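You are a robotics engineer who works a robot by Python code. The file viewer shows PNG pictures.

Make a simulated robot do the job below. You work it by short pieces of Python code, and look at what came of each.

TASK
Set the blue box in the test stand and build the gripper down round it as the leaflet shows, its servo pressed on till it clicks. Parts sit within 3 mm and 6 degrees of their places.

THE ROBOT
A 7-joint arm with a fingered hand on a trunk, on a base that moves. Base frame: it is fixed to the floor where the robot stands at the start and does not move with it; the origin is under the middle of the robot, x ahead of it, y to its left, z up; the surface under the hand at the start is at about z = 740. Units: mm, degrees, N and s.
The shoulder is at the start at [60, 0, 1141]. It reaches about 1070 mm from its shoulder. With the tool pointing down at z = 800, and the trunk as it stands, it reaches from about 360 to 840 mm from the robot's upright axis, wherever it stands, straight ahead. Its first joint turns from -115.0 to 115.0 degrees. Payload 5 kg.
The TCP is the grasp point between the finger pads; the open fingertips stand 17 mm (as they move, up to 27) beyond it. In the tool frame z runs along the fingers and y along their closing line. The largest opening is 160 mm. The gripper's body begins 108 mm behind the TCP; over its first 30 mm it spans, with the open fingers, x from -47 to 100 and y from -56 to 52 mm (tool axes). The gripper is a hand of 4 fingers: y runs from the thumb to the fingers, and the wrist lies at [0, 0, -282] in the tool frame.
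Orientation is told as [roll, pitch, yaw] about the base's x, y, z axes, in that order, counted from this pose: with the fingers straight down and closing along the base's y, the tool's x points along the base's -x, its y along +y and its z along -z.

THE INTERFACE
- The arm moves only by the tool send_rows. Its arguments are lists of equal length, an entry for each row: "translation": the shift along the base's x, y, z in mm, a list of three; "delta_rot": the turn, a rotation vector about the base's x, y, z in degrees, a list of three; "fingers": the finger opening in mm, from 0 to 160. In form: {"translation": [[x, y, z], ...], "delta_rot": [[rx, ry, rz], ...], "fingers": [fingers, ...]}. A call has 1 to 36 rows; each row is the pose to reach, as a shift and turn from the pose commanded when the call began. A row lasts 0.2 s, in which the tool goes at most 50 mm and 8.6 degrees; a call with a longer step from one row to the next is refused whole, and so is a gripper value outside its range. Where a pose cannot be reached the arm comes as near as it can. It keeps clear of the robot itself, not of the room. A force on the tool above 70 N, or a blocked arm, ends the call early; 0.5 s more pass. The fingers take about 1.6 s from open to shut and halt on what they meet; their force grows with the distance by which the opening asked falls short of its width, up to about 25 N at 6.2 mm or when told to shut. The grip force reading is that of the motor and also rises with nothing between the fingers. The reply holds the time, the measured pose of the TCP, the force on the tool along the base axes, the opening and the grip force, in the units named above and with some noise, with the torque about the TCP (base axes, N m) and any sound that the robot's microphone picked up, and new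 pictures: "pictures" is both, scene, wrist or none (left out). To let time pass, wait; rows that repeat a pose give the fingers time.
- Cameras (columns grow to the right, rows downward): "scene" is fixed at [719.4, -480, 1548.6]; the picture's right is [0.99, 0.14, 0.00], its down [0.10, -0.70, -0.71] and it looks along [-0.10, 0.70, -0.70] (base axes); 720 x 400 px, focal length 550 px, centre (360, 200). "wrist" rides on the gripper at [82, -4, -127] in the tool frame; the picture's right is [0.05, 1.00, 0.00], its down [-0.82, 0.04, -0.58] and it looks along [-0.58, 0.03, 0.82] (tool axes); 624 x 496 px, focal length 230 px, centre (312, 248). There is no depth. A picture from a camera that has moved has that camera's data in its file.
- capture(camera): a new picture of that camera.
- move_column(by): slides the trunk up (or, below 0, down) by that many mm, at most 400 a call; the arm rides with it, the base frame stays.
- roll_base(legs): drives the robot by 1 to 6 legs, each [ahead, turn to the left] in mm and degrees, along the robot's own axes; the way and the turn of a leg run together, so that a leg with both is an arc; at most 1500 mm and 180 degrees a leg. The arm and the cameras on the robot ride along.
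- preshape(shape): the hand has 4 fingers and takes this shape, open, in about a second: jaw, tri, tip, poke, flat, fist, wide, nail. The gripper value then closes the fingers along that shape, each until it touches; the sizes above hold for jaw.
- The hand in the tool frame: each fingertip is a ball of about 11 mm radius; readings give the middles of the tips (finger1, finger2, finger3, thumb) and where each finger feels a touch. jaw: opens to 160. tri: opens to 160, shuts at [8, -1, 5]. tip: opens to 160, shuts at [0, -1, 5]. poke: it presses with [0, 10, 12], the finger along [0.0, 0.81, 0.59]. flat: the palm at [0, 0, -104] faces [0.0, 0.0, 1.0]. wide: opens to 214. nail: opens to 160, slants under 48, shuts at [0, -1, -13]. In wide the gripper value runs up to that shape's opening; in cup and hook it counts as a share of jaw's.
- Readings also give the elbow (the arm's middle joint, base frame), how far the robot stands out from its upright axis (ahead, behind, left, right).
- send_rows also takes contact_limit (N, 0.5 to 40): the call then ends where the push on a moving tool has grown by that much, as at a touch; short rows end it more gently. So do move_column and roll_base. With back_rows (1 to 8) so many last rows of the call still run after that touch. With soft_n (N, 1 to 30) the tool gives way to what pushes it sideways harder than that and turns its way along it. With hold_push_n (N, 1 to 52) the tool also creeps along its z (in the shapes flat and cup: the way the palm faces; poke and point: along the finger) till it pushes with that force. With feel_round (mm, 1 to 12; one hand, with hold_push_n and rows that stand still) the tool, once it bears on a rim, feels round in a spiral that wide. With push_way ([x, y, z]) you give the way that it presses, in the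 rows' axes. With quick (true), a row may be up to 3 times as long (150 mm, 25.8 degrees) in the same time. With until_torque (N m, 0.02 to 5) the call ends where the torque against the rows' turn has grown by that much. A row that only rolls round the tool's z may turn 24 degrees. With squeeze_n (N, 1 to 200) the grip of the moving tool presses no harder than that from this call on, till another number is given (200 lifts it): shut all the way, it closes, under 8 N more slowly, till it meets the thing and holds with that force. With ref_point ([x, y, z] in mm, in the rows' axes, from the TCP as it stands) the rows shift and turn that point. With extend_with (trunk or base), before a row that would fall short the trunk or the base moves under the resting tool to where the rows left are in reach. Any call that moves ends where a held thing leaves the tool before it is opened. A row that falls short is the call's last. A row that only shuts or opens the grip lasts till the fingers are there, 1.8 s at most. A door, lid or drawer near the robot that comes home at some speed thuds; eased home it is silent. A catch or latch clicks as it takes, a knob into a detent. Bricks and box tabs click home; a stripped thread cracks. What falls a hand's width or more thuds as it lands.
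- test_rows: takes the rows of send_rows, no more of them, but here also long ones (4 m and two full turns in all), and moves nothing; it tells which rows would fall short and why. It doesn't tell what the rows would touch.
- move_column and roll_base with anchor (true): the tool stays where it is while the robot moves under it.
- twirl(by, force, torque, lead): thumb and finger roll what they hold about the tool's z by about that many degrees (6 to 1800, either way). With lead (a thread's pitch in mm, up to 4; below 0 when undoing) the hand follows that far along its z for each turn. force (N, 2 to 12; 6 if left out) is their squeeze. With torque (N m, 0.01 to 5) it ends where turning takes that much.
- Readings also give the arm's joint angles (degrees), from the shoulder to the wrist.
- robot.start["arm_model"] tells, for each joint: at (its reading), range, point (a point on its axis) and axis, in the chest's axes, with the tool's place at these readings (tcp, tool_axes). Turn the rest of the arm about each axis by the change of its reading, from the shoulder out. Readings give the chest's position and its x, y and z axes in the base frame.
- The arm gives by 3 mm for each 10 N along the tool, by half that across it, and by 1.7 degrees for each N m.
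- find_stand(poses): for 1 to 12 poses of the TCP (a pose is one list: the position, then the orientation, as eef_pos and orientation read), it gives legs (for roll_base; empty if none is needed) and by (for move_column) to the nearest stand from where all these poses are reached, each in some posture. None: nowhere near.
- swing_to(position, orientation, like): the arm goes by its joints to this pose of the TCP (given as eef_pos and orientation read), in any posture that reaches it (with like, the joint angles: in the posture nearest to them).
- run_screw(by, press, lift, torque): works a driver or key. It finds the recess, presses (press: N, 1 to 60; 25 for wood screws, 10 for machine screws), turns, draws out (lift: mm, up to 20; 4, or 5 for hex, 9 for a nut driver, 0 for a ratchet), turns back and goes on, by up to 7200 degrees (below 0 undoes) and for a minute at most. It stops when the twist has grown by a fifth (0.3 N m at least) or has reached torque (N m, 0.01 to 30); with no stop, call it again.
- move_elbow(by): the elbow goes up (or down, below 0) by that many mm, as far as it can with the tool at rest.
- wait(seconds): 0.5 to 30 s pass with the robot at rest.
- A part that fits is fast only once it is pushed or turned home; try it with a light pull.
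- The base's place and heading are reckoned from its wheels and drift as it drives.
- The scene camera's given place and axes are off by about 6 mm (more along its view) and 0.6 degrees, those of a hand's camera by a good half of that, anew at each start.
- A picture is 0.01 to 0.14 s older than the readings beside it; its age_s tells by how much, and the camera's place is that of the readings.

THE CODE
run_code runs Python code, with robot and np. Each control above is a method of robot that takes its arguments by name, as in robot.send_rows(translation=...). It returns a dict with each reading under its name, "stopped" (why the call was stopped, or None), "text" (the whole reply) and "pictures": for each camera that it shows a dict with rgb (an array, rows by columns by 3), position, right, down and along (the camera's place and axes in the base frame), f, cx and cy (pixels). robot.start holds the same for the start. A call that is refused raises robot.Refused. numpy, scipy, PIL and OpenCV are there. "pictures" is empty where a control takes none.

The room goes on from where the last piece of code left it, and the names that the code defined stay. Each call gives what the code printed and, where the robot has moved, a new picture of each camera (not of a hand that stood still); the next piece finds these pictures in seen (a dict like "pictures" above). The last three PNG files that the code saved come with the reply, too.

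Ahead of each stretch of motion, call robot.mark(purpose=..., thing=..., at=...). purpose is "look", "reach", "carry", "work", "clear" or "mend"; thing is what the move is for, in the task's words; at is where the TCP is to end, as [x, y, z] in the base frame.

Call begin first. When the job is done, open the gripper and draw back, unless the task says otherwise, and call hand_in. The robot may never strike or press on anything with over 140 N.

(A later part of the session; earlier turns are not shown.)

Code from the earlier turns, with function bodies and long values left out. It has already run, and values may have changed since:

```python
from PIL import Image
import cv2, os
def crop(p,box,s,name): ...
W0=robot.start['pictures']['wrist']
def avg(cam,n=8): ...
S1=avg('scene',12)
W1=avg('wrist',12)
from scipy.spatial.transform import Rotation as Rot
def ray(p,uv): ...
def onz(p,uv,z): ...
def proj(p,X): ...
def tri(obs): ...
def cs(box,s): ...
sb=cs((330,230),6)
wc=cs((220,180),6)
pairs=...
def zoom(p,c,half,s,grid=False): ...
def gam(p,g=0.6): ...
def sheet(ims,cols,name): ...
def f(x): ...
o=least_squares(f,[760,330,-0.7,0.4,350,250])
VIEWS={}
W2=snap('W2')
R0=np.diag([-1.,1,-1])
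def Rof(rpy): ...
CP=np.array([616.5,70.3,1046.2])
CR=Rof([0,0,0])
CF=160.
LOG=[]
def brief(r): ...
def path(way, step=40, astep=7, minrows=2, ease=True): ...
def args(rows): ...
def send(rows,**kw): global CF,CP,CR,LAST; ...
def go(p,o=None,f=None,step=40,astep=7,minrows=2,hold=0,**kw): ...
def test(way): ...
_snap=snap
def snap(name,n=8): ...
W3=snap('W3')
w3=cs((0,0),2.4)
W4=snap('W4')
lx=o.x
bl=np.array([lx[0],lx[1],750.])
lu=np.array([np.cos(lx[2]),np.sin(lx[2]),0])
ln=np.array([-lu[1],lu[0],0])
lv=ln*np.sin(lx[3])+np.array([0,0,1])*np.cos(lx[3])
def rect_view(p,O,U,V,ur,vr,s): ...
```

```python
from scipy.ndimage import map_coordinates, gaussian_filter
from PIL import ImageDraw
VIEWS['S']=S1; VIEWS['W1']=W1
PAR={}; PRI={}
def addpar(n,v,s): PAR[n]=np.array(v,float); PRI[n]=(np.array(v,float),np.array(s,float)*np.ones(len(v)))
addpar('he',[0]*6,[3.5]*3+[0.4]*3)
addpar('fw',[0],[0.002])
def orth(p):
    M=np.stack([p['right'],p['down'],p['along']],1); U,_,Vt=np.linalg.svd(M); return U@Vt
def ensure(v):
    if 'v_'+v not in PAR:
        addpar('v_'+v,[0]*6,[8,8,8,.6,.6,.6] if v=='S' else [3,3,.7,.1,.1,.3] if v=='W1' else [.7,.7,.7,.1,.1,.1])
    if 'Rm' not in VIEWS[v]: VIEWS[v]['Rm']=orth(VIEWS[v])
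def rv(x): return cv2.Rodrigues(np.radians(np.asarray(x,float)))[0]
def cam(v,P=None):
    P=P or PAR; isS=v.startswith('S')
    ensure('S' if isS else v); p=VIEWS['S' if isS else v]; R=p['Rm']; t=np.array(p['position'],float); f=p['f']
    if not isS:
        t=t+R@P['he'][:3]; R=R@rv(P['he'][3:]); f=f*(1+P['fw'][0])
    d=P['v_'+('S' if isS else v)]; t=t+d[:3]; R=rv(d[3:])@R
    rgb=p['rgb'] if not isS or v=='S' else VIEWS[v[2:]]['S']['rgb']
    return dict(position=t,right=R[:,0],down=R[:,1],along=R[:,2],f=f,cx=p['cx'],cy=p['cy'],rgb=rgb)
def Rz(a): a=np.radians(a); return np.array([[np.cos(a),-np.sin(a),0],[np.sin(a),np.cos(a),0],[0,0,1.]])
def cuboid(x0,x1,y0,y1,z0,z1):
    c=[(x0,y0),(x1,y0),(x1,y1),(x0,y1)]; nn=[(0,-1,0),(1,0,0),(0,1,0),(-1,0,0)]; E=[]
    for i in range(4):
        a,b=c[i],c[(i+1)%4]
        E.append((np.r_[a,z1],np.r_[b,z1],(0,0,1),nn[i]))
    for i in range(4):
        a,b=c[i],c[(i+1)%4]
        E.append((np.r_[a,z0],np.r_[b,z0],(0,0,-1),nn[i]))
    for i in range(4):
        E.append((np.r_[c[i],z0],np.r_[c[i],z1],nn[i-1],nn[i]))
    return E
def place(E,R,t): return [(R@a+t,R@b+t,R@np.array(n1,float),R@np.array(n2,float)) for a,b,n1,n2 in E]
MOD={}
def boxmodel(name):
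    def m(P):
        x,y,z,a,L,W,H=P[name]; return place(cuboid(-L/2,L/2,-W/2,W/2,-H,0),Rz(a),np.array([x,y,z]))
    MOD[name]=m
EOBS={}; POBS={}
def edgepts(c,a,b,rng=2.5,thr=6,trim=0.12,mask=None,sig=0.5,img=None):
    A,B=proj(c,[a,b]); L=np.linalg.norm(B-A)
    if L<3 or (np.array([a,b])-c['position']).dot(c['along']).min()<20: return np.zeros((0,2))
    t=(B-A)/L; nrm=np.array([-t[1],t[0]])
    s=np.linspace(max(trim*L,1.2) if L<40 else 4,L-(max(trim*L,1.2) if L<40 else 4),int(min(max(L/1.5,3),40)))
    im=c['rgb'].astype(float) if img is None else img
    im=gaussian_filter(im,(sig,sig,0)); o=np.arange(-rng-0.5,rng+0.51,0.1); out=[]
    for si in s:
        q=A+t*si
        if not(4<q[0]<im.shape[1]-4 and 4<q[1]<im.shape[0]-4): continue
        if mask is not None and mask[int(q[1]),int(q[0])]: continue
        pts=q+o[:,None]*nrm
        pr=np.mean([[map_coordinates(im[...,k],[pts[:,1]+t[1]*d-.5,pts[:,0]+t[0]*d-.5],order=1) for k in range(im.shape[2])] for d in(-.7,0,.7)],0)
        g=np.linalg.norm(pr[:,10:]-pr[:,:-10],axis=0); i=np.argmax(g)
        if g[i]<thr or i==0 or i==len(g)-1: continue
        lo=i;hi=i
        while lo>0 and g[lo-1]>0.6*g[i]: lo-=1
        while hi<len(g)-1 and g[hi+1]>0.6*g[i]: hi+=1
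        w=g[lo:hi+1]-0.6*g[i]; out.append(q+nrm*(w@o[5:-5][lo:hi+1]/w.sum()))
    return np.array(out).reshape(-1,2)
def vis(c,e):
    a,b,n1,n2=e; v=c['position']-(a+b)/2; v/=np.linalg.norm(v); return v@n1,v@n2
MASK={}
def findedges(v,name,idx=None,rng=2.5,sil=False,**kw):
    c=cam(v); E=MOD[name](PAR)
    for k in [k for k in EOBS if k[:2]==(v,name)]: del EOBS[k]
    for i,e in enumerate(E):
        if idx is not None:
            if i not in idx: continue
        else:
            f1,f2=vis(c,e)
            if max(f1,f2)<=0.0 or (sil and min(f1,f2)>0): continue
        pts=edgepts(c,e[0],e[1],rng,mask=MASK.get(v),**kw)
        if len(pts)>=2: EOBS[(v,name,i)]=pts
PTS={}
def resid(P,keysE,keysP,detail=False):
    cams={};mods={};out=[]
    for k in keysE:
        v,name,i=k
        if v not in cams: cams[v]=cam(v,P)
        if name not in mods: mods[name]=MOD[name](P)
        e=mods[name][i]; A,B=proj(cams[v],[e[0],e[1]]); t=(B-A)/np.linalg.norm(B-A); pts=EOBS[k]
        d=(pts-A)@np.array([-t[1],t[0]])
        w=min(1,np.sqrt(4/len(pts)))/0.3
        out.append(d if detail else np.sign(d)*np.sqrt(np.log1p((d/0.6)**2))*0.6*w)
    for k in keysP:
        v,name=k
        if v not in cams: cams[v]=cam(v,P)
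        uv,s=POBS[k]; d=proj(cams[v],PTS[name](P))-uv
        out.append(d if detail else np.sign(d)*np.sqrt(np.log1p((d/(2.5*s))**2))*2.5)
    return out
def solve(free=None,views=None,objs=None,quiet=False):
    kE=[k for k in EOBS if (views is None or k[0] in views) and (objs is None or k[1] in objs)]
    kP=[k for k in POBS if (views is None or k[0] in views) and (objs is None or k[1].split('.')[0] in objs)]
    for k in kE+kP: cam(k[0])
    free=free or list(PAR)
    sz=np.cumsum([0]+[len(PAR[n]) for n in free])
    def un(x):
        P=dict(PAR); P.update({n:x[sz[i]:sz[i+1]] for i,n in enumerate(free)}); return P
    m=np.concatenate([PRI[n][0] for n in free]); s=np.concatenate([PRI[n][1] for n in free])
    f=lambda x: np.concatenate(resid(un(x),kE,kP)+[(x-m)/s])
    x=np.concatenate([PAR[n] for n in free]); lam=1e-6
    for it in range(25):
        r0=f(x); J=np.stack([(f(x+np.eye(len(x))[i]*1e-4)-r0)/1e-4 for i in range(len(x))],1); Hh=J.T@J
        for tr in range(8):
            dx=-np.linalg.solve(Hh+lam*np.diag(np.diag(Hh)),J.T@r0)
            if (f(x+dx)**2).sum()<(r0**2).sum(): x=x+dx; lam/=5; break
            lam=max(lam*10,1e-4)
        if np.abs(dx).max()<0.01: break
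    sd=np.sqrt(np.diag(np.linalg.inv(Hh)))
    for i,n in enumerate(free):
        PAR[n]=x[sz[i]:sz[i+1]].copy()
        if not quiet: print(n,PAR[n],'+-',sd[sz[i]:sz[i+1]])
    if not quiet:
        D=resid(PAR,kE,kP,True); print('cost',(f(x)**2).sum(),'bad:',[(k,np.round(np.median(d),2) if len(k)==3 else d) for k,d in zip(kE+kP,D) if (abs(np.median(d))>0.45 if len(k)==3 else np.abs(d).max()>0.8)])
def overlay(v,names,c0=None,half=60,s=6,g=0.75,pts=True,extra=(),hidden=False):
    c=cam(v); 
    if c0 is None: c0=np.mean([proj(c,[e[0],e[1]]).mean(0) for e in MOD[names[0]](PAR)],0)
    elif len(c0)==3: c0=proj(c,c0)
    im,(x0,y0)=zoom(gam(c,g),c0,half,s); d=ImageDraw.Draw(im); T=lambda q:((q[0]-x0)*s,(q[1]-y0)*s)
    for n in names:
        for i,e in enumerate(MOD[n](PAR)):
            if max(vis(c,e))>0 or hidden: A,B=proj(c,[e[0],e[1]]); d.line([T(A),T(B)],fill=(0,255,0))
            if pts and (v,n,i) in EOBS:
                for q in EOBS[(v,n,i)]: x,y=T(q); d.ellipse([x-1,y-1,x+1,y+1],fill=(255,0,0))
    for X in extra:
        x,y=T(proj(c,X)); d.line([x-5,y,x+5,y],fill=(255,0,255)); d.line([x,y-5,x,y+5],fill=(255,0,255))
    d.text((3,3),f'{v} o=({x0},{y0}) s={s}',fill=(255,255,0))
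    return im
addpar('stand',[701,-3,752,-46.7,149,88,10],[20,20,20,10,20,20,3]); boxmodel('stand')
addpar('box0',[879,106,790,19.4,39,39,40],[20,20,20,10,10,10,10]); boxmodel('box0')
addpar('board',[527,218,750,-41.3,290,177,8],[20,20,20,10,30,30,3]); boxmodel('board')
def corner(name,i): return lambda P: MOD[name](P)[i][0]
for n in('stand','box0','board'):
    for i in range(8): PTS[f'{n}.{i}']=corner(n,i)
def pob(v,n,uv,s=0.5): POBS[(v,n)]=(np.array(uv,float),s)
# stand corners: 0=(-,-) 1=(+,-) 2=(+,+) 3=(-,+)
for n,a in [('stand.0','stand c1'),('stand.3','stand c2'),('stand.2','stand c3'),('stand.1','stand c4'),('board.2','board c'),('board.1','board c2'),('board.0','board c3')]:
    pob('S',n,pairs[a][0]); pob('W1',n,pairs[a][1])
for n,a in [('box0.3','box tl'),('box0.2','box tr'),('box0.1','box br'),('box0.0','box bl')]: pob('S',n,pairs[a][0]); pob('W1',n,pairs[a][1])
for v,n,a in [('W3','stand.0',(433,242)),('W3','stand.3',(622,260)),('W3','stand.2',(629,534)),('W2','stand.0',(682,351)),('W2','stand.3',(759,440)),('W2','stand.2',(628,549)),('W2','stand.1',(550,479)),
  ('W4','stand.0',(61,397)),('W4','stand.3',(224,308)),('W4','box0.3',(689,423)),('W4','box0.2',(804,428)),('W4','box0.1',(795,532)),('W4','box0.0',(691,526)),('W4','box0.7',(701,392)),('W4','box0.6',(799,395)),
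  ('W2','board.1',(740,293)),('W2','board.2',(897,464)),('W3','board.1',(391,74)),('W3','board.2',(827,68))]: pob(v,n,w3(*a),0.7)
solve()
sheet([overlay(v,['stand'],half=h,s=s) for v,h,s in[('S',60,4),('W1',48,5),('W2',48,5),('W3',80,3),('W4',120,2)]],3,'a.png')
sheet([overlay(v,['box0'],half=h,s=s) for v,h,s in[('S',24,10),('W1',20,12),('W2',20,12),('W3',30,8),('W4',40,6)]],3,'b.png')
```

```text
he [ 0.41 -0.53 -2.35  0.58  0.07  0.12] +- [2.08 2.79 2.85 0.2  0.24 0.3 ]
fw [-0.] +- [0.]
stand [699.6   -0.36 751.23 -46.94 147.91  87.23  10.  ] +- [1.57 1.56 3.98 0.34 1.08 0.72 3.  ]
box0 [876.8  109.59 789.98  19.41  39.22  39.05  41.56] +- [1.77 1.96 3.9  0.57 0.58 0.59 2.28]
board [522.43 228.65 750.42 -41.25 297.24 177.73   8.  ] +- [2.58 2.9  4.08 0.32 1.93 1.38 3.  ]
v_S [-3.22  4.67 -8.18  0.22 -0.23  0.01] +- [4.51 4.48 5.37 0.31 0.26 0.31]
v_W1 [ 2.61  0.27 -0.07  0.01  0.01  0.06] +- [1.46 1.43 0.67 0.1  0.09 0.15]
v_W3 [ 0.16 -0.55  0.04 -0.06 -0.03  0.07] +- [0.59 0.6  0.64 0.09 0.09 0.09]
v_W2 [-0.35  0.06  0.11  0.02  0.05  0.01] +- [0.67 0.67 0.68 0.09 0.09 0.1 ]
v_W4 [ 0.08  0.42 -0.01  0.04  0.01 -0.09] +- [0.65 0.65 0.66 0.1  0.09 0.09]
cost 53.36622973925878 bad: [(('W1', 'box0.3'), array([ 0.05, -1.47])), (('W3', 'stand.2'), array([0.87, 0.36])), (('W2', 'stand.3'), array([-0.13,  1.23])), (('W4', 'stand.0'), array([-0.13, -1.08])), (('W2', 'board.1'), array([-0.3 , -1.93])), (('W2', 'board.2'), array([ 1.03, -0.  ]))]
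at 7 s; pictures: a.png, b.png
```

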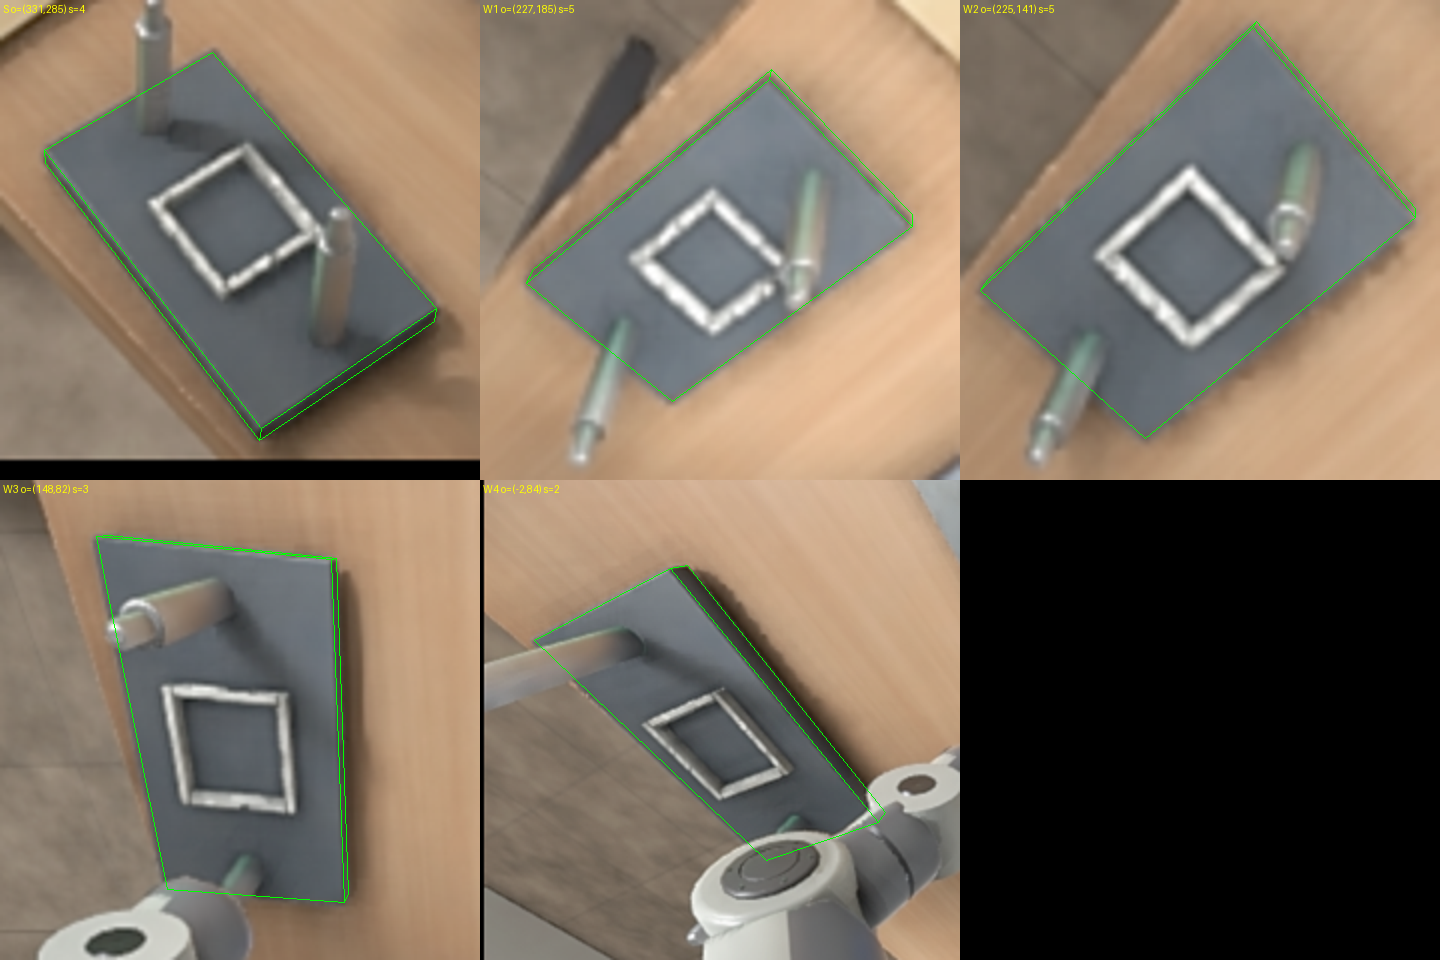

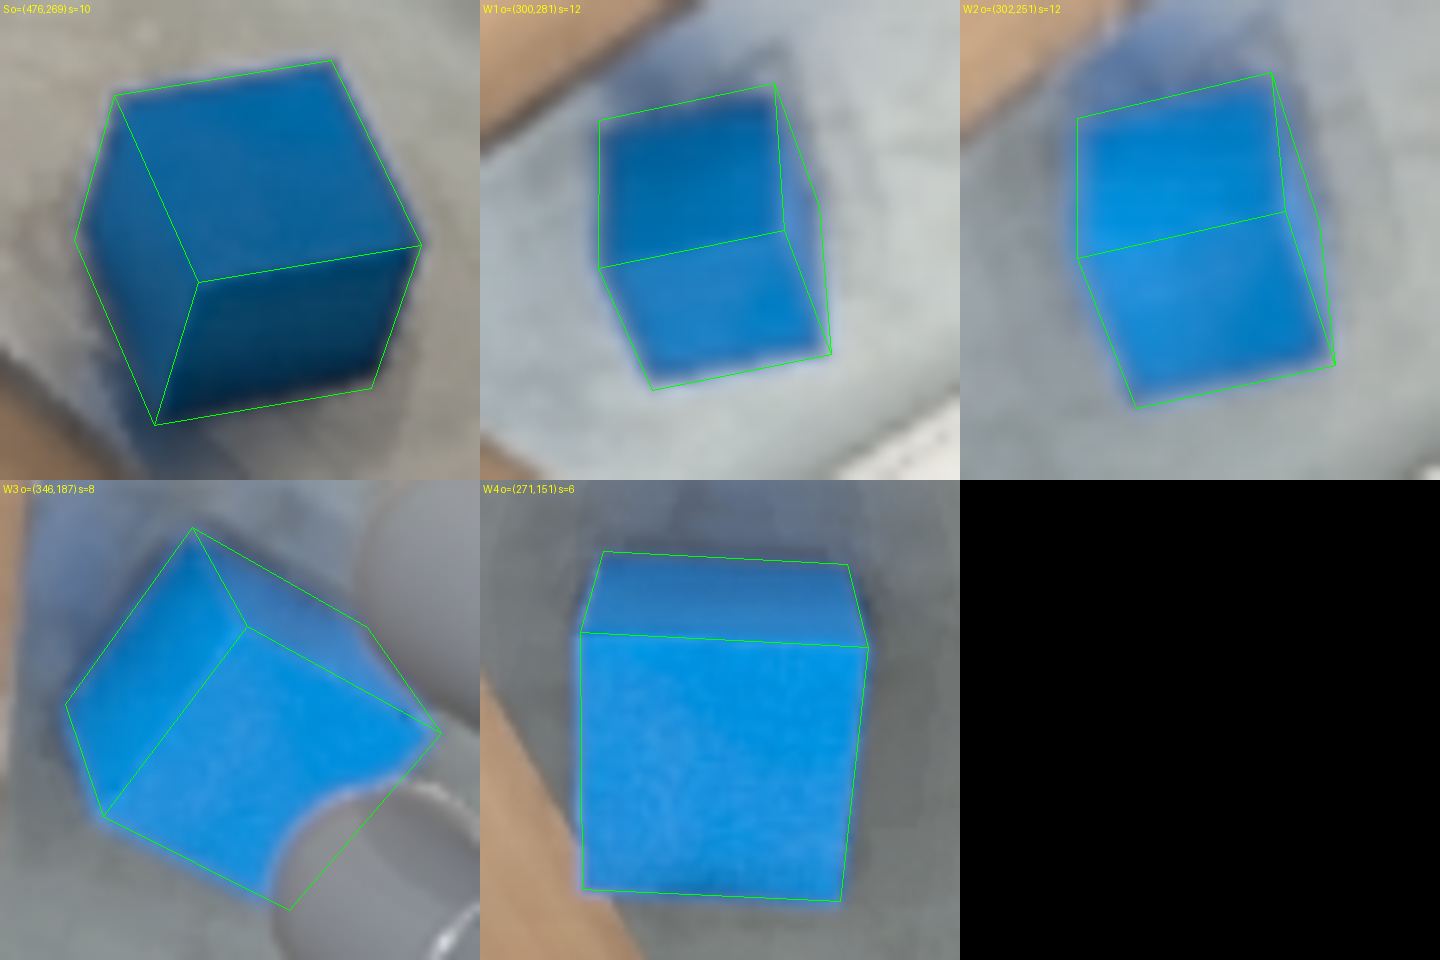

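```python
def polymask(polys):
    m=Image.new('L',(624,496)); d=ImageDraw.Draw(m)
    for p in polys: d.polygon(p,fill=1)
    return np.array(m)>0
MASK['W3']=polymask([[(150,225),(200,210),(240,208),(240,260),(150,300)],[(375,222),(388,178),(460,170),(460,300),(375,260)]])
MASK['W4']=polymask([[(100,270),(185,240),(200,220),(265,210),(265,300),(100,330)]])
for k in list(POBS):
    if k[1].split('.')[0] in('stand','box0','board'): POBS[k]=(POBS[k][0],1.5)
for it in range(2):
    for v in('S','W1','W2','W3','W4'):
        findedges(v,'stand',sil=True,rng=2); findedges(v,'box0',sil=True,rng=2)
        c=cam(v); E=MOD['board'](PAR)
        if v!='W4': findedges(v,'board',idx=[i for i in range(4) if vis(c,E[i])[1]<0 or v=='W3'],rng=2)
    for k in [('W4','stand',6),('W3','stand',6),('S','stand',5),('W4','box0',6),('W2','box0',7),('W1','box0',7)]: EOBS.pop(k,None)
    solve(quiet=it==0)
def tcp_pose(v,P=None):
    # tool pose as told by the camera reading of that view (nominal mount), with the view's fitted correction
    P=P or PAR; p=VIEWS[v]; d=P['v_'+v]; Rc=rv(d[3:])@p['Rm']; Rt=Rc@RCT.T
    return Rt, p['position']+d[:3]-Rt@TCAM
TCAM=np.array([82,-4,-127.]); RCT=R0.T@orth(W0)
def tipover(v,s=5):
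    c=cam(v); Rt,t=tcp_pose(v); im=Image.fromarray(gam(c)['rgb']).crop((180,150,480,300)).resize((300*s,150*s),Image.BICUBIC); d=ImageDraw.Draw(im)
    for f in VIEWS[v]['last']['fingertips']:
        X=t+Rt@np.array(f); u=X-c['position']; D=np.linalg.norm(u); u/=D; a=np.cross(u,[0,0,1.]); a/=np.linalg.norm(a); b=np.cross(u,a)
        th=np.linspace(0,2*np.pi,60); q=proj(c,X+11/np.sqrt(1-(11/D)**2)*(np.cos(th)[:,None]*a+np.sin(th)[:,None]*b))
        d.line([((x-180)*s,(y-150)*s) for x,y in q],fill=(0,255,0))
    return im
sheet([tipover('W3'),tipover('W4')],1,'a.png')
for v in('W3','W4'): print(tcp_pose(v)[1],Rot.from_matrix(tcp_pose(v)[0]@R0).as_euler('xyz',degrees=True))
```

```text
he [ 3.16 -2.8  -3.48  0.18 -0.11 -0.06] +- [1.73 2.55 2.75 0.13 0.19 0.25]
fw [-0.] +- [0.]
stand [700.86   0.32 753.65 -47.17 148.68  89.37  11.23] +- [1.25 1.34 3.66 0.3  0.8  0.52 0.82]
box0 [877.91 110.47 790.    19.44  40.13  39.04  41.  ] +- [1.58 1.73 3.62 0.42 0.31 0.3  0.58]
board [523.01 229.88 749.95 -41.15 297.76 177.79   8.  ] +- [2.27 2.44 3.7  0.3  1.48 1.37 3.  ]
v_S [-2.91  9.33 -6.35 -0.02 -0.29  0.02] +- [3.15 3.38 4.71 0.24 0.17 0.29]
v_W1 [ 2.15  0.89 -0.64  0.03  0.   -0.05] +- [1.13 1.24 0.55 0.09 0.08 0.09]
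v_W3 [ 0.38 -0.25  0.14 -0.08 -0.    0.09] +- [0.56 0.55 0.5  0.08 0.08 0.07]
v_W2 [-0.51 -0.15  0.51  0.07  0.04  0.  ] +- [0.66 0.66 0.52 0.08 0.08 0.07]
v_W4 [ 0.05  0.27  0.04  0.01  0.06 -0.09] +- [0.64 0.63 0.6  0.09 0.09 0.08]
cost 172.7156675990599 bad: [(('S', 'box0', 7), np.float64(0.73)), (('S', 'stand.0'), array([-0.87, -0.8 ])), (('W1', 'stand.0'), array([-0.45,  1.05])), (('W1', 'stand.3'), array([0.4 , 1.84])), (('W1', 'stand.1'), array([-1.01, -0.01])), (('W1', 'box0.3'), array([-0.27, -1.8 ])), (('W3', 'stand.0'), array([-1.89,  0.19])), (('W3', 'stand.3'), array([-0.04,  1.22])), (('W3', 'stand.2'), array([1.02, 1.59])), (('W2', 'stand.0'), array([-0.89,  0.43])), (('W2', 'stand.3'), array([0.12, 2.46])), (('W2', 'stand.2'), array([0.3 , 0.84])), (('W2', 'stand.1'), array([-1.03, -0.46])), (('W4', 'stand.0'), array([-1.95, -0.63])), (('W4', 'box0.3'), array([-0.21,  0.88])), (('W4', 'box0.2'), array([0.87, 1.48])), (('W4', 'box0.7'), array([-1.13,  0.06])), (('W4', 'box0.6'), array([-0.38,  1.15])), (('W2', 'board.1'), array([-0.31, -1.46])), (('W2', 'board.2'), array([0.91, 0.07])), (('W3', 'board.1'), array([0.81, 0.83]))]
[770.12  84.75 929.08] [ -0.16   0.04 -44.86]
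[878.85 105.08 848.41] [ -0.24   0.01 -70.45]
at 7 s; pictures: a.png
```

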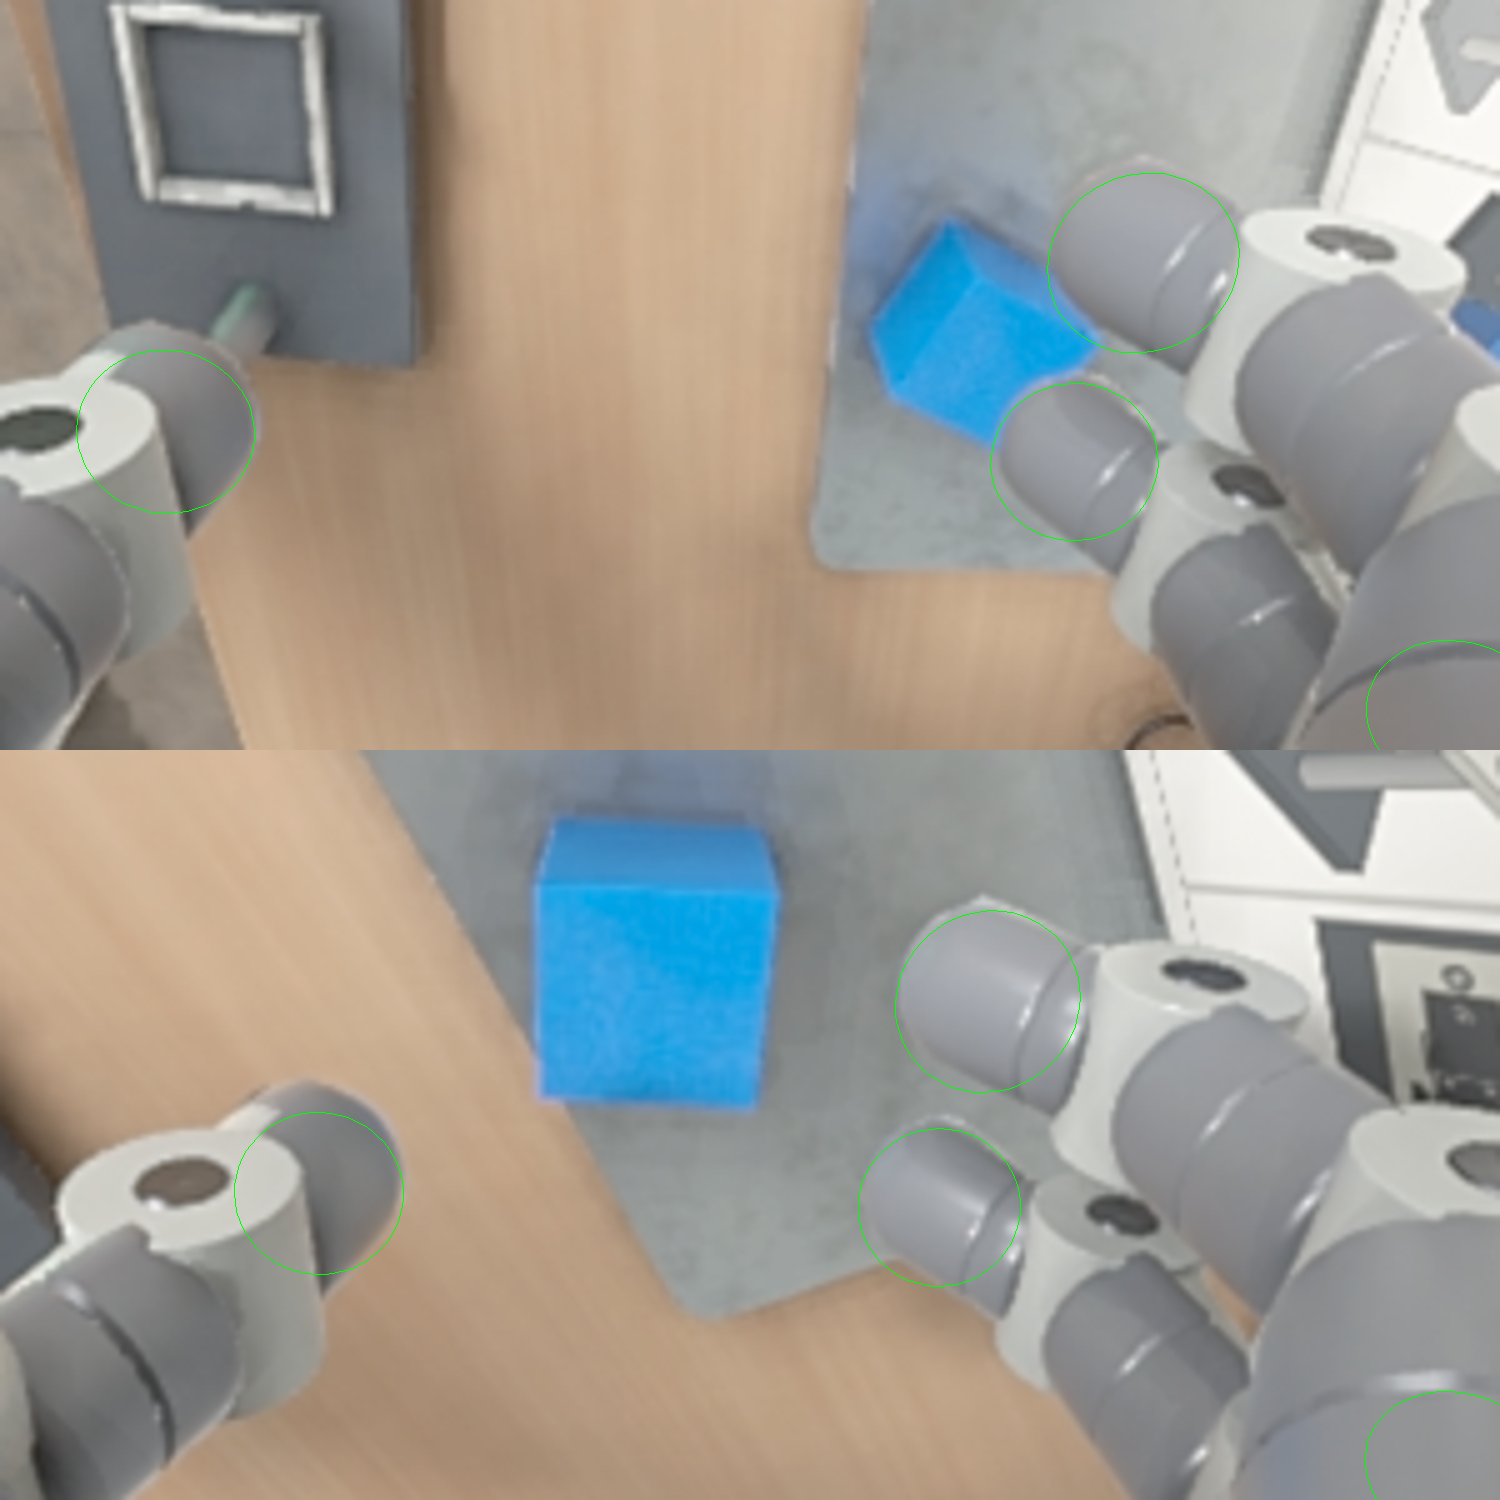

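```python
def tipfun(v,i): 
    def f(P):
        Rt,t=tcp_pose(v,P); return t+Rt@np.array(VIEWS[v]['last']['fingertips'][i])
    return f
tp=cs((180,150),5)
for v,i,uv,s in [('W4',0,tp(990,992-750),1),('W4',1,tp(943,1197-750),1),('W4',3,tp(320,1172-750),2),('W3',0,tp(1146,252),1),('W3',1,tp(1078,452),1),('W3',3,tp(170,412),2)]:
    PTS[f'tip.{v}{i}']=tipfun(v,i); pob(v,f'tip.{v}{i}',uv,s)
for k in list(POBS):
    if k[1].split('.')[0] in('stand','box0','board'): del POBS[k]
solve()
def topview(v,O,ang,ur,vr,s,g=0.75,grid=10):
    R=Rz(ang); im=rect_view(gam(cam(v),g),O,R[:,0],R[:,1],ur,vr,s); d=ImageDraw.Draw(im)
    for u in np.arange(np.ceil(ur[0]/grid)*grid,ur[1],grid):
        for w in np.arange(np.ceil(vr[0]/grid)*grid,vr[1],grid):
            x,y=(u-ur[0])*s,(vr[1]-w)*s; k=5 if u==0 and w==0 else 2
            d.line([x-k,y,x+k,y],fill=(0,255,0)); d.line([x,y-k,x,y+k],fill=(0,255,0))
    d.text((3,3),f'{v} u0={ur[0]} v1={vr[1]} s={s} z={O[2]:.1f}',fill=(255,255,0))
    return im
st=PAR['stand']
sheet([topview(v,st[:3]+[0,0,3],st[3],(-40,40),(-40,40),8) for v in('S','W2','W3','W4')],2,'a.png')
```

```text
he [ 2.8  -1.21 -3.25  0.2  -0.16 -0.11] +- [0.66 0.51 1.17 0.12 0.14 0.2 ]
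fw [-0.] +- [0.]
stand [701.47  -0.6  755.53 -47.17 148.19  89.11  11.4 ] +- [0.83 0.78 1.54 0.23 0.54 0.39 0.86]
box0 [877.93 109.25 791.55  19.47  40.03  38.85  40.91] +- [0.91 0.72 1.52 0.39 0.25 0.26 0.56]
board [522.84 226.94 751.33 -41.15 297.02 181.27   8.  ] +- [ 7.95  9.12  1.75  0.22  1.16 24.03  3.  ]
v_S [-2.3  10.3  -6.93 -0.05 -0.29  0.03] +- [3.04 3.36 3.52 0.24 0.17 0.22]
v_W1 [ 2.11  0.7  -0.75  0.03  0.   -0.07] +- [1.12 1.23 0.55 0.09 0.08 0.09]
v_W3 [ 0.42 -0.18  0.16 -0.08 -0.01  0.09] +- [0.56 0.53 0.51 0.08 0.08 0.07]
v_W2 [-0.6  -0.3   0.46  0.06  0.07 -0.02] +- [0.63 0.63 0.5  0.08 0.08 0.07]
v_W4 [ 0.09  0.34  0.18  0.    0.04 -0.08] +- [0.63 0.61 0.58 0.09 0.09 0.08]
cost 154.77798434343757 bad: [(('S', 'box0', 7), np.float64(0.71)), (('W4', 'tip.W43'), array([0.8, 2. ])), (('W3', 'tip.W33'), array([0.3 , 1.64]))]
at 7 s; pictures: a.png
```

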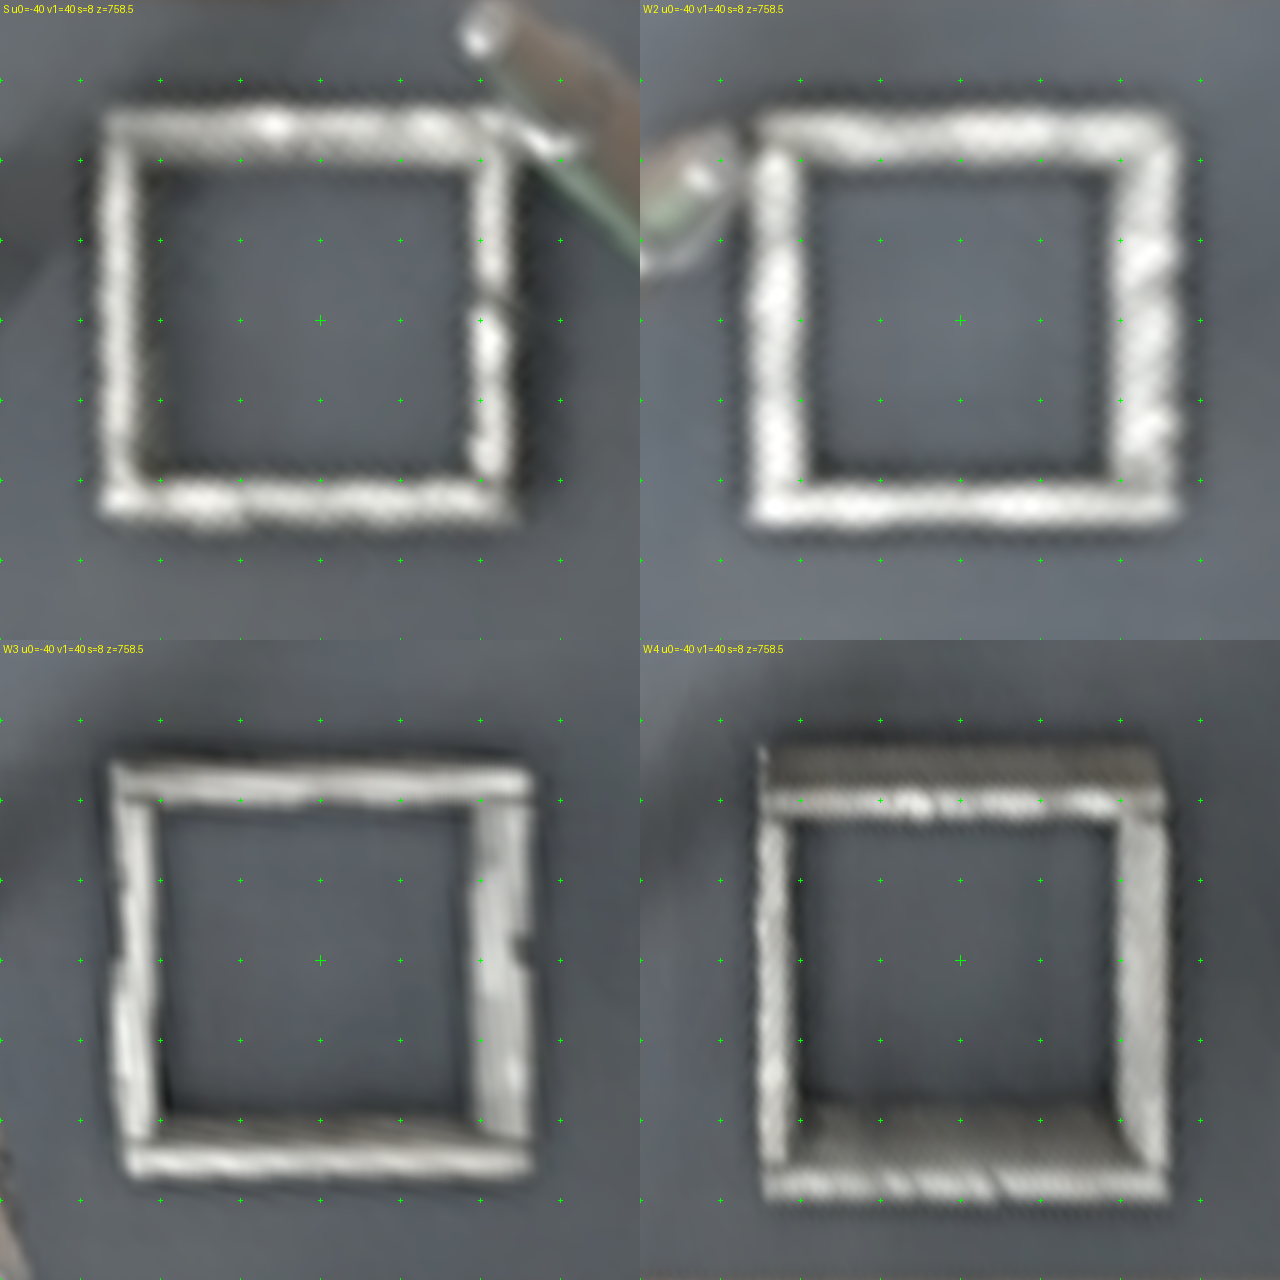

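```python
robot.mark(purpose="reach",thing="blue box",at=[878.7,109.4,785])
rows=path([([878.7,109.4,815],-70.6,60),([878.7,109.4,785],-70.6,56)],step=22)
r=send(rows)
W5=snap('W5')
r=send([(CP.copy(),CR,33.)],squeeze_n=12)
W6=snap('W6')
sheet([overlay(v,['box0'],half=70,s=5) for v in('W5','W6')],2,'a.png')
```

```text
t 8.1 stop: None | eef [878.8, 110.2, 784.6] [-0.1, 0.0, -70.3] | cmd [878.7 109.4 785. ] [  0.    0.  -70.6] | F [-1.0, -0.5, 0.7] M [0.03, 0.0, 0.0] | w 55.9 g 0.0
    fingertips: [[30.1, 39.3, 7.0], [0.3, 37.9, 6.2], [-30.4, 121.8, -12.3], [-0.1, -40.0, 4.0]]
    joint angles: [-11.5, 68.6, -6.1, 54.4, -11.8, 67.4, -32.4]
    joints allow a turn about the tool's z of: [230.0, -150.0]
W5 cam->tcp [878.9  109.57 785.49] eef [878.8, 110.2, 784.6] cmd [878.7 109.4 785. ]
t 9.6 stop: None | eef [878.8, 109.9, 785.1] [-0.1, 0.0, -70.3] | cmd [878.7 109.4 785. ] [  0.    0.  -70.6] | F [-1.4, -0.3, 1.0] M [-0.01, -0.01, 0.0] | w 34.9 g 10.8
    mean force: [-0.03, -0.23, 0.09]
    fingertips: [[29.5, 20.8, 4.3], [0.6, 29.6, 5.6], [-30.1, 112.1, -5.3], [-0.1, -28.0, 2.9]]
    touch: [-, [-0.5, 21.8, 6.0], -, [-0.6, -18.1, 4.7]]
    joint angles: [-11.5, 68.5, -6.1, 54.5, -11.7, 67.3, -32.4]
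    joints allow a turn about the tool's z of: [230.0, -150.0]
W6 cam->tcp [878.7  109.27 785.89] eef [878.8, 109.9, 785.1] cmd [878.7 109.4 785. ]
at 10 s; pictures: scene, wrist, a.png
```

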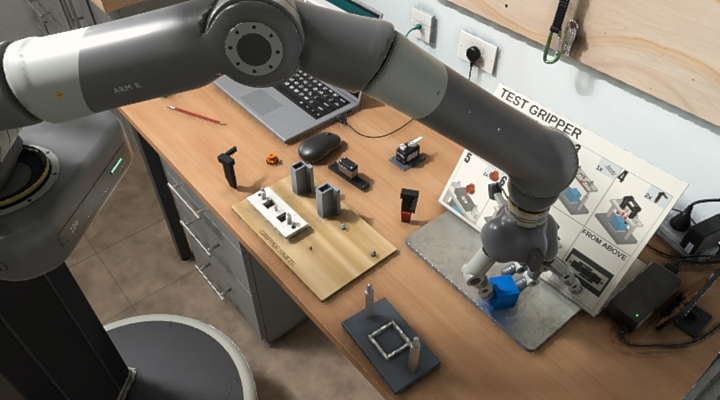

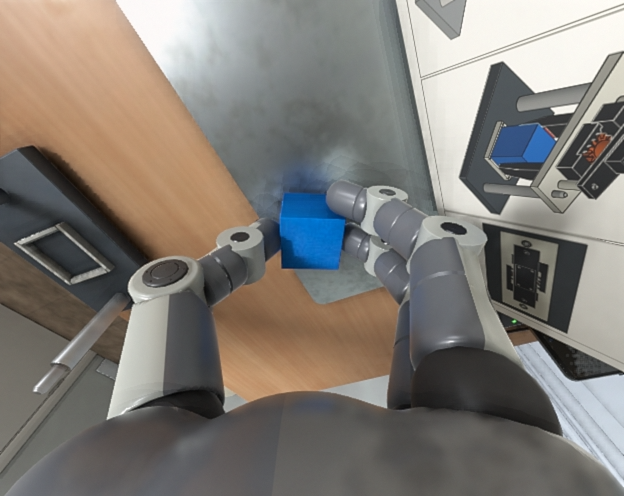

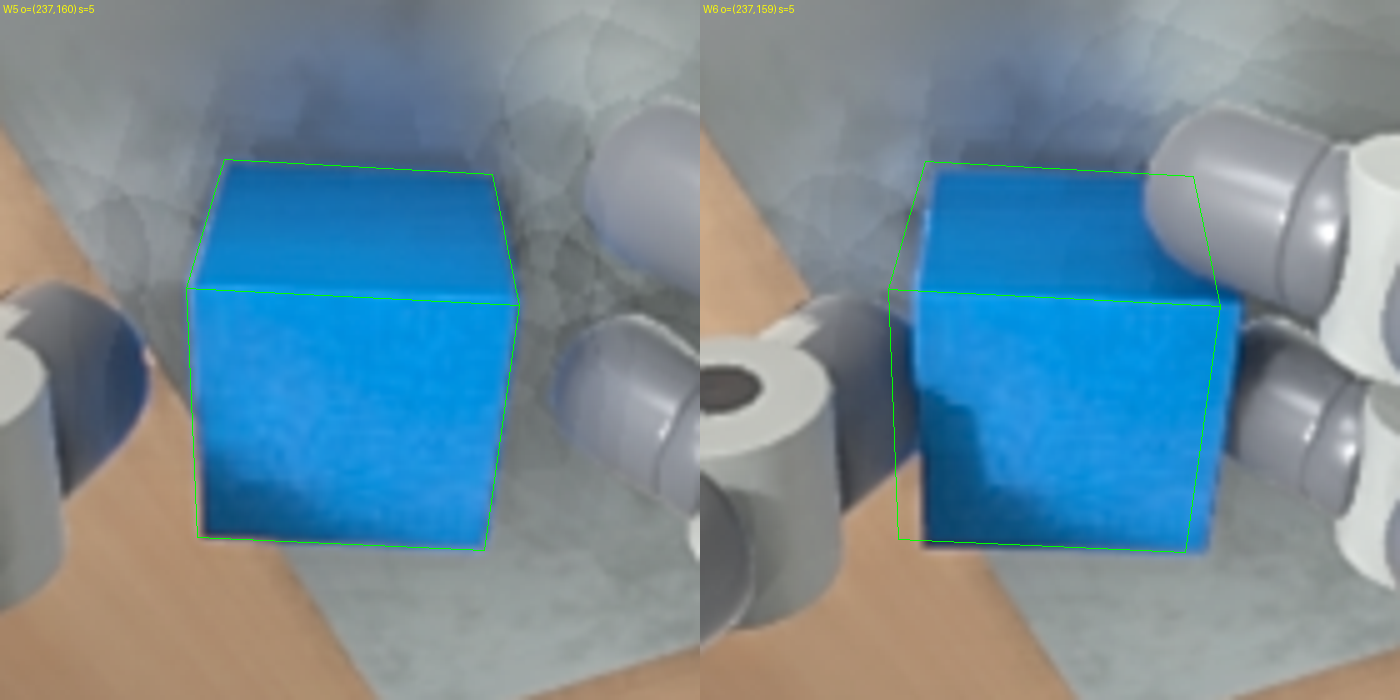

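```python
robot.mark(purpose="carry",thing="blue box",at=[700,-2,790])
rows=path([([876,107,825],-70.6,None),([840,82,870],-65,None),([735,25,880],-50,None),([700.2,-1.9,850],-47.2,None)],step=32)
r=send(rows)
W7=snap('W7')
def heldbox(name,view):
    def m(P):
        p=P[name]; L,W,H=P['box0'][4:7]; Rt,t=tcp_pose(view,P)
        return place(cuboid(-W/2,W/2,-L/2,L/2,-H/2,H/2),Rt@R0@rv(p[3:]),t+Rt@p[:3])
    MOD[name]=m
addpar('hb7',[0,2,14.5,0,0,0],[3,3,3,4,4,4]); heldbox('hb7','W7')
sheet([overlay('W7',['stand','hb7'],c0=(312,210),half=140,s=5)],1,'a.png')
```

```text
t 12.3 stop: None | eef [699.5, -1.1, 850.3] [-0.2, 0.2, -47.2] | cmd [700.2  -1.9 850. ] [  0.    0.  -47.2] | F [0.2, 0.4, 0.5] M [0.01, 0.01, 0.02] | w 33.4 g 1.4
    fingertips: [[29.9, 25.4, 5.2], [-0.1, 30.4, 6.6], [-29.8, 111.4, -4.0], [0.4, -30.4, 4.1]]
    touch: [-, [0.1, 21.4, 6.7], -, [-0.3, -18.7, 4.8]]
    joint angles: [-0.8, 38.1, -1.3, 104.6, -9.9, 43.7, -55.4]
    joints allow a turn about the tool's z of: [310.0, -150.0]
W7 cam->tcp [699.22  -2.52 850.2 ] eef [699.5, -1.1, 850.3] cmd [700.2  -1.9 850. ]
at 12 s; pictures: scene, wrist, a.png
```

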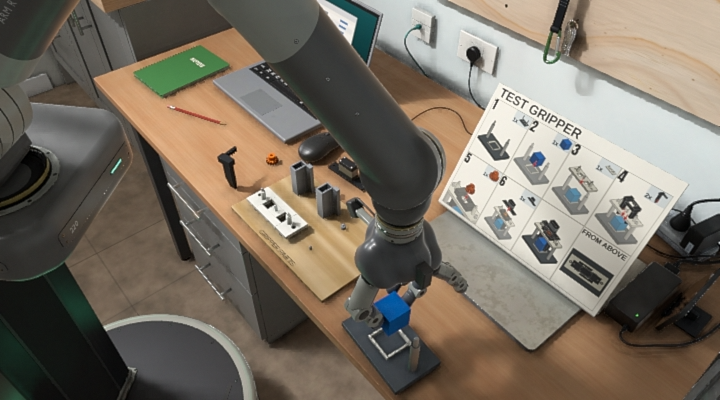

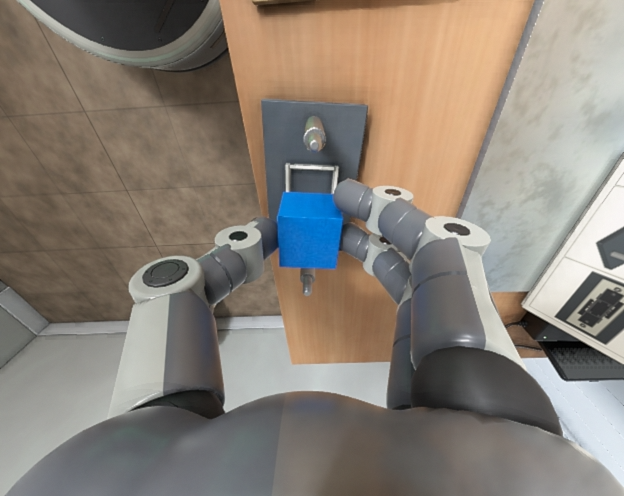

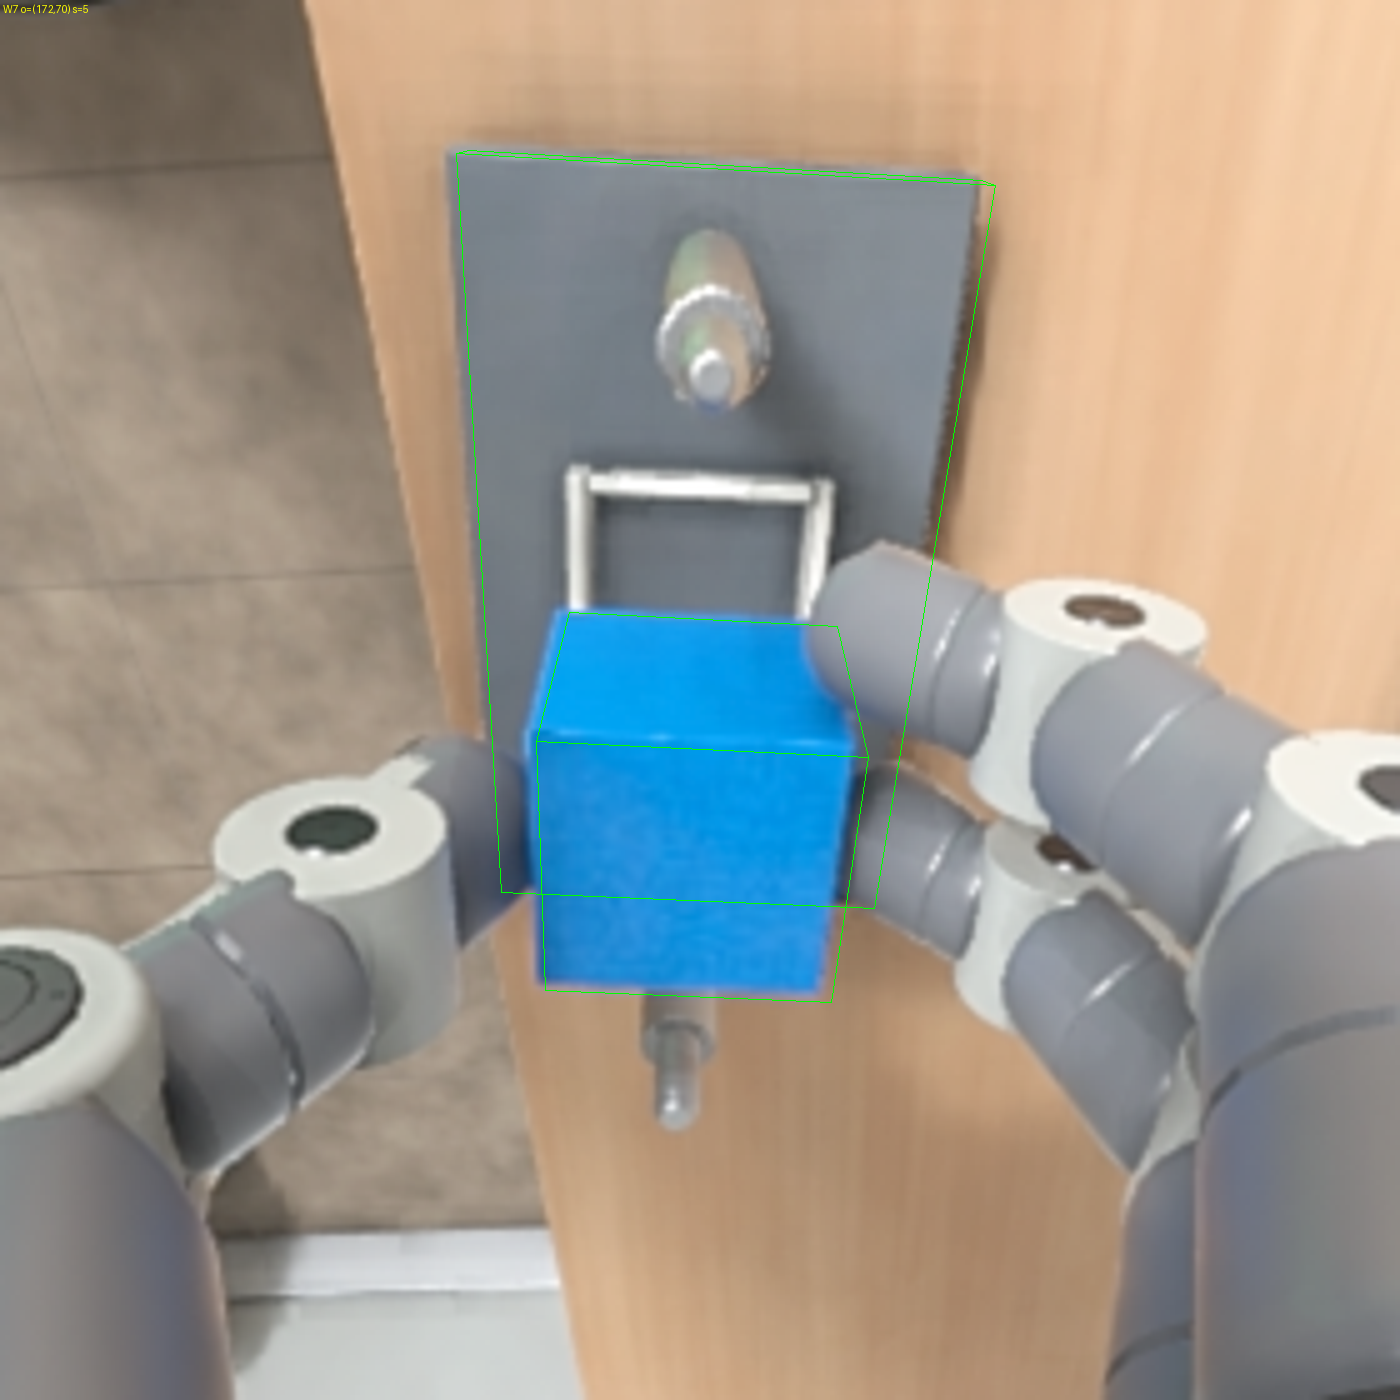

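```python
w7=cs((172,70),5)
addpar('posts',[58,90,0,0],[3,5,0.3,0.3])
def postpt(sg,dz=0):
    def f(P):
        x,y,z,a=P['stand'][:4]; h,zt,ox,oy=P['posts']; return np.array([x,y,z])+Rz(a)@np.array([sg*h+ox,oy,zt+dz])
    return f
PTS['posts.1']=postpt(-1); PTS['posts.2']=postpt(1)
pob('W7','posts.1',w7(710,374),0.3); pob('W7','posts.2',w7(675,1112),0.4)
pob('S','posts.1',sb(237,325),0.5); pob('S','posts.2',sb(516,650),0.5)
pob('W1','posts.1',wc(423,392),0.5); pob('W1','posts.2',wc(161,580),0.5)
pob('W2','posts.1',(225+(1286-960)/5,141+245/5),0.5); pob('W2','posts.2',(225+(1038-960)/5,141+455/5),0.5)
pob('W3','posts.1',(148+115/3,82+(631-480)/3),0.6)
PRI['v_W7']=(np.zeros(6),np.array([1,1,1,.15,.15,.15]))
for k in PRI:
    if k.startswith('v_W') and k!='v_W1': PRI[k]=(np.zeros(6),np.array([1,1,1,.15,.15,.15]))
MASK['W7']=polymask([[(250,215),(275,190),(335,190),(335,170),(420,170),(420,300),(250,300)]])
MASK['W5']=polymask([[(125,285),(135,255),(225,220),(270,210),(270,300),(125,330)]])
solve(quiet=True)
for it in range(2):
    findedges('W7','stand',idx=[0,2,3],rng=3 if it==0 else 2)
    findedges('W5','box0',sil=True,rng=2); EOBS.pop(('W5','box0',6),None)
    findedges('W5','stand',idx=[0,3],rng=3 if it==0 else 2)
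    solve(quiet=it==0)
m7=MASK['W7']; MASK['W7']=polymask([[(330,170),(420,170),(420,222),(338,222)]])
for it in range(3):
    findedges('W7','hb7',rng=3.5 if it==0 else 2,thr=3); solve(free=['hb7'],views=['W7'],objs=['hb7'],quiet=it<2)
sheet([overlay('W7',['stand','hb7'],c0=(312,210),half=120,s=5,extra=[PTS['posts.1'](PAR),PTS['posts.2'](PAR)])],1,'a.png')
sheet([overlay('W5',['stand'],half=130,s=4,extra=[PTS['posts.1'](PAR),PTS['posts.2'](PAR)])],1,'b.png')
```

```text
he [ 2.85 -0.98 -3.17  0.3  -0.19 -0.04] +- [0.62 0.48 1.15 0.11 0.14 0.18]
fw [-0.] +- [0.]
stand [700.51  -1.17 754.47 -47.13 148.65  89.23  11.3 ] +- [0.81 0.75 1.43 0.21 0.5  0.35 0.82]
box0 [877.79 108.91 790.18  19.53  40.07  39.08  40.96] +- [0.9  0.72 1.38 0.31 0.23 0.23 0.56]
board [521.81 227.43 750.65 -41.2  297.98 180.91   8.  ] +- [ 7.95  9.1   1.7   0.21  1.09 24.02  3.  ]
v_S [-1.94  7.92 -5.98 -0.02 -0.18 -0.01] +- [2.77 2.79 3.09 0.19 0.14 0.21]
v_W1 [ 1.16  0.22 -0.37  0.04  0.   -0.02] +- [1.15 1.27 0.57 0.09 0.08 0.1 ]
v_W3 [ 0.64 -0.42  0.07 -0.12  0.11  0.11] +- [0.71 0.66 0.56 0.11 0.11 0.09]
v_W2 [-0.97 -0.72  0.87  0.06  0.1   0.03] +- [0.79 0.81 0.6  0.1  0.1  0.09]
v_W4 [ 0.21  0.22 -0.51 -0.05  0.13 -0.07] +- [0.67 0.67 0.62 0.12 0.11 0.09]
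v_W5 [-0.48  0.32  0.01  0.06 -0.01 -0.07] +- [0.67 0.66 0.64 0.12 0.11 0.1 ]
v_W6 [0. 0. 0. 0. 0. 0.] +- [1.   1.   1.   0.15 0.15 0.15]
hb7 [ 0.   2.  14.5  0.   0.   0. ] +- [3. 3. 3. 4. 4. 4.]
v_W7 [ 0.54  0.42  0.4  -0.01 -0.12 -0.05] +- [0.66 0.66 0.64 0.12 0.12 0.12]
posts [57.95 87.41 -0.41 -0.13] +- [0.3  0.64 0.23 0.21]
cost 202.0831850227143 bad: [(('S', 'box0', 7), np.float64(0.78)), (('W4', 'tip.W43'), array([0.86, 2.14])), (('W3', 'tip.W33'), array([0.37, 1.83])), (('W3', 'posts.1'), array([0.34, 1.05]))]
hb7 [-0.06  0.2  16.24 -0.85  0.13  0.08] +- [0.18 0.14 0.3  0.44 0.23 0.35]
cost 16.21302658956762 bad: []
at 12 s; pictures: a.png, b.png
```

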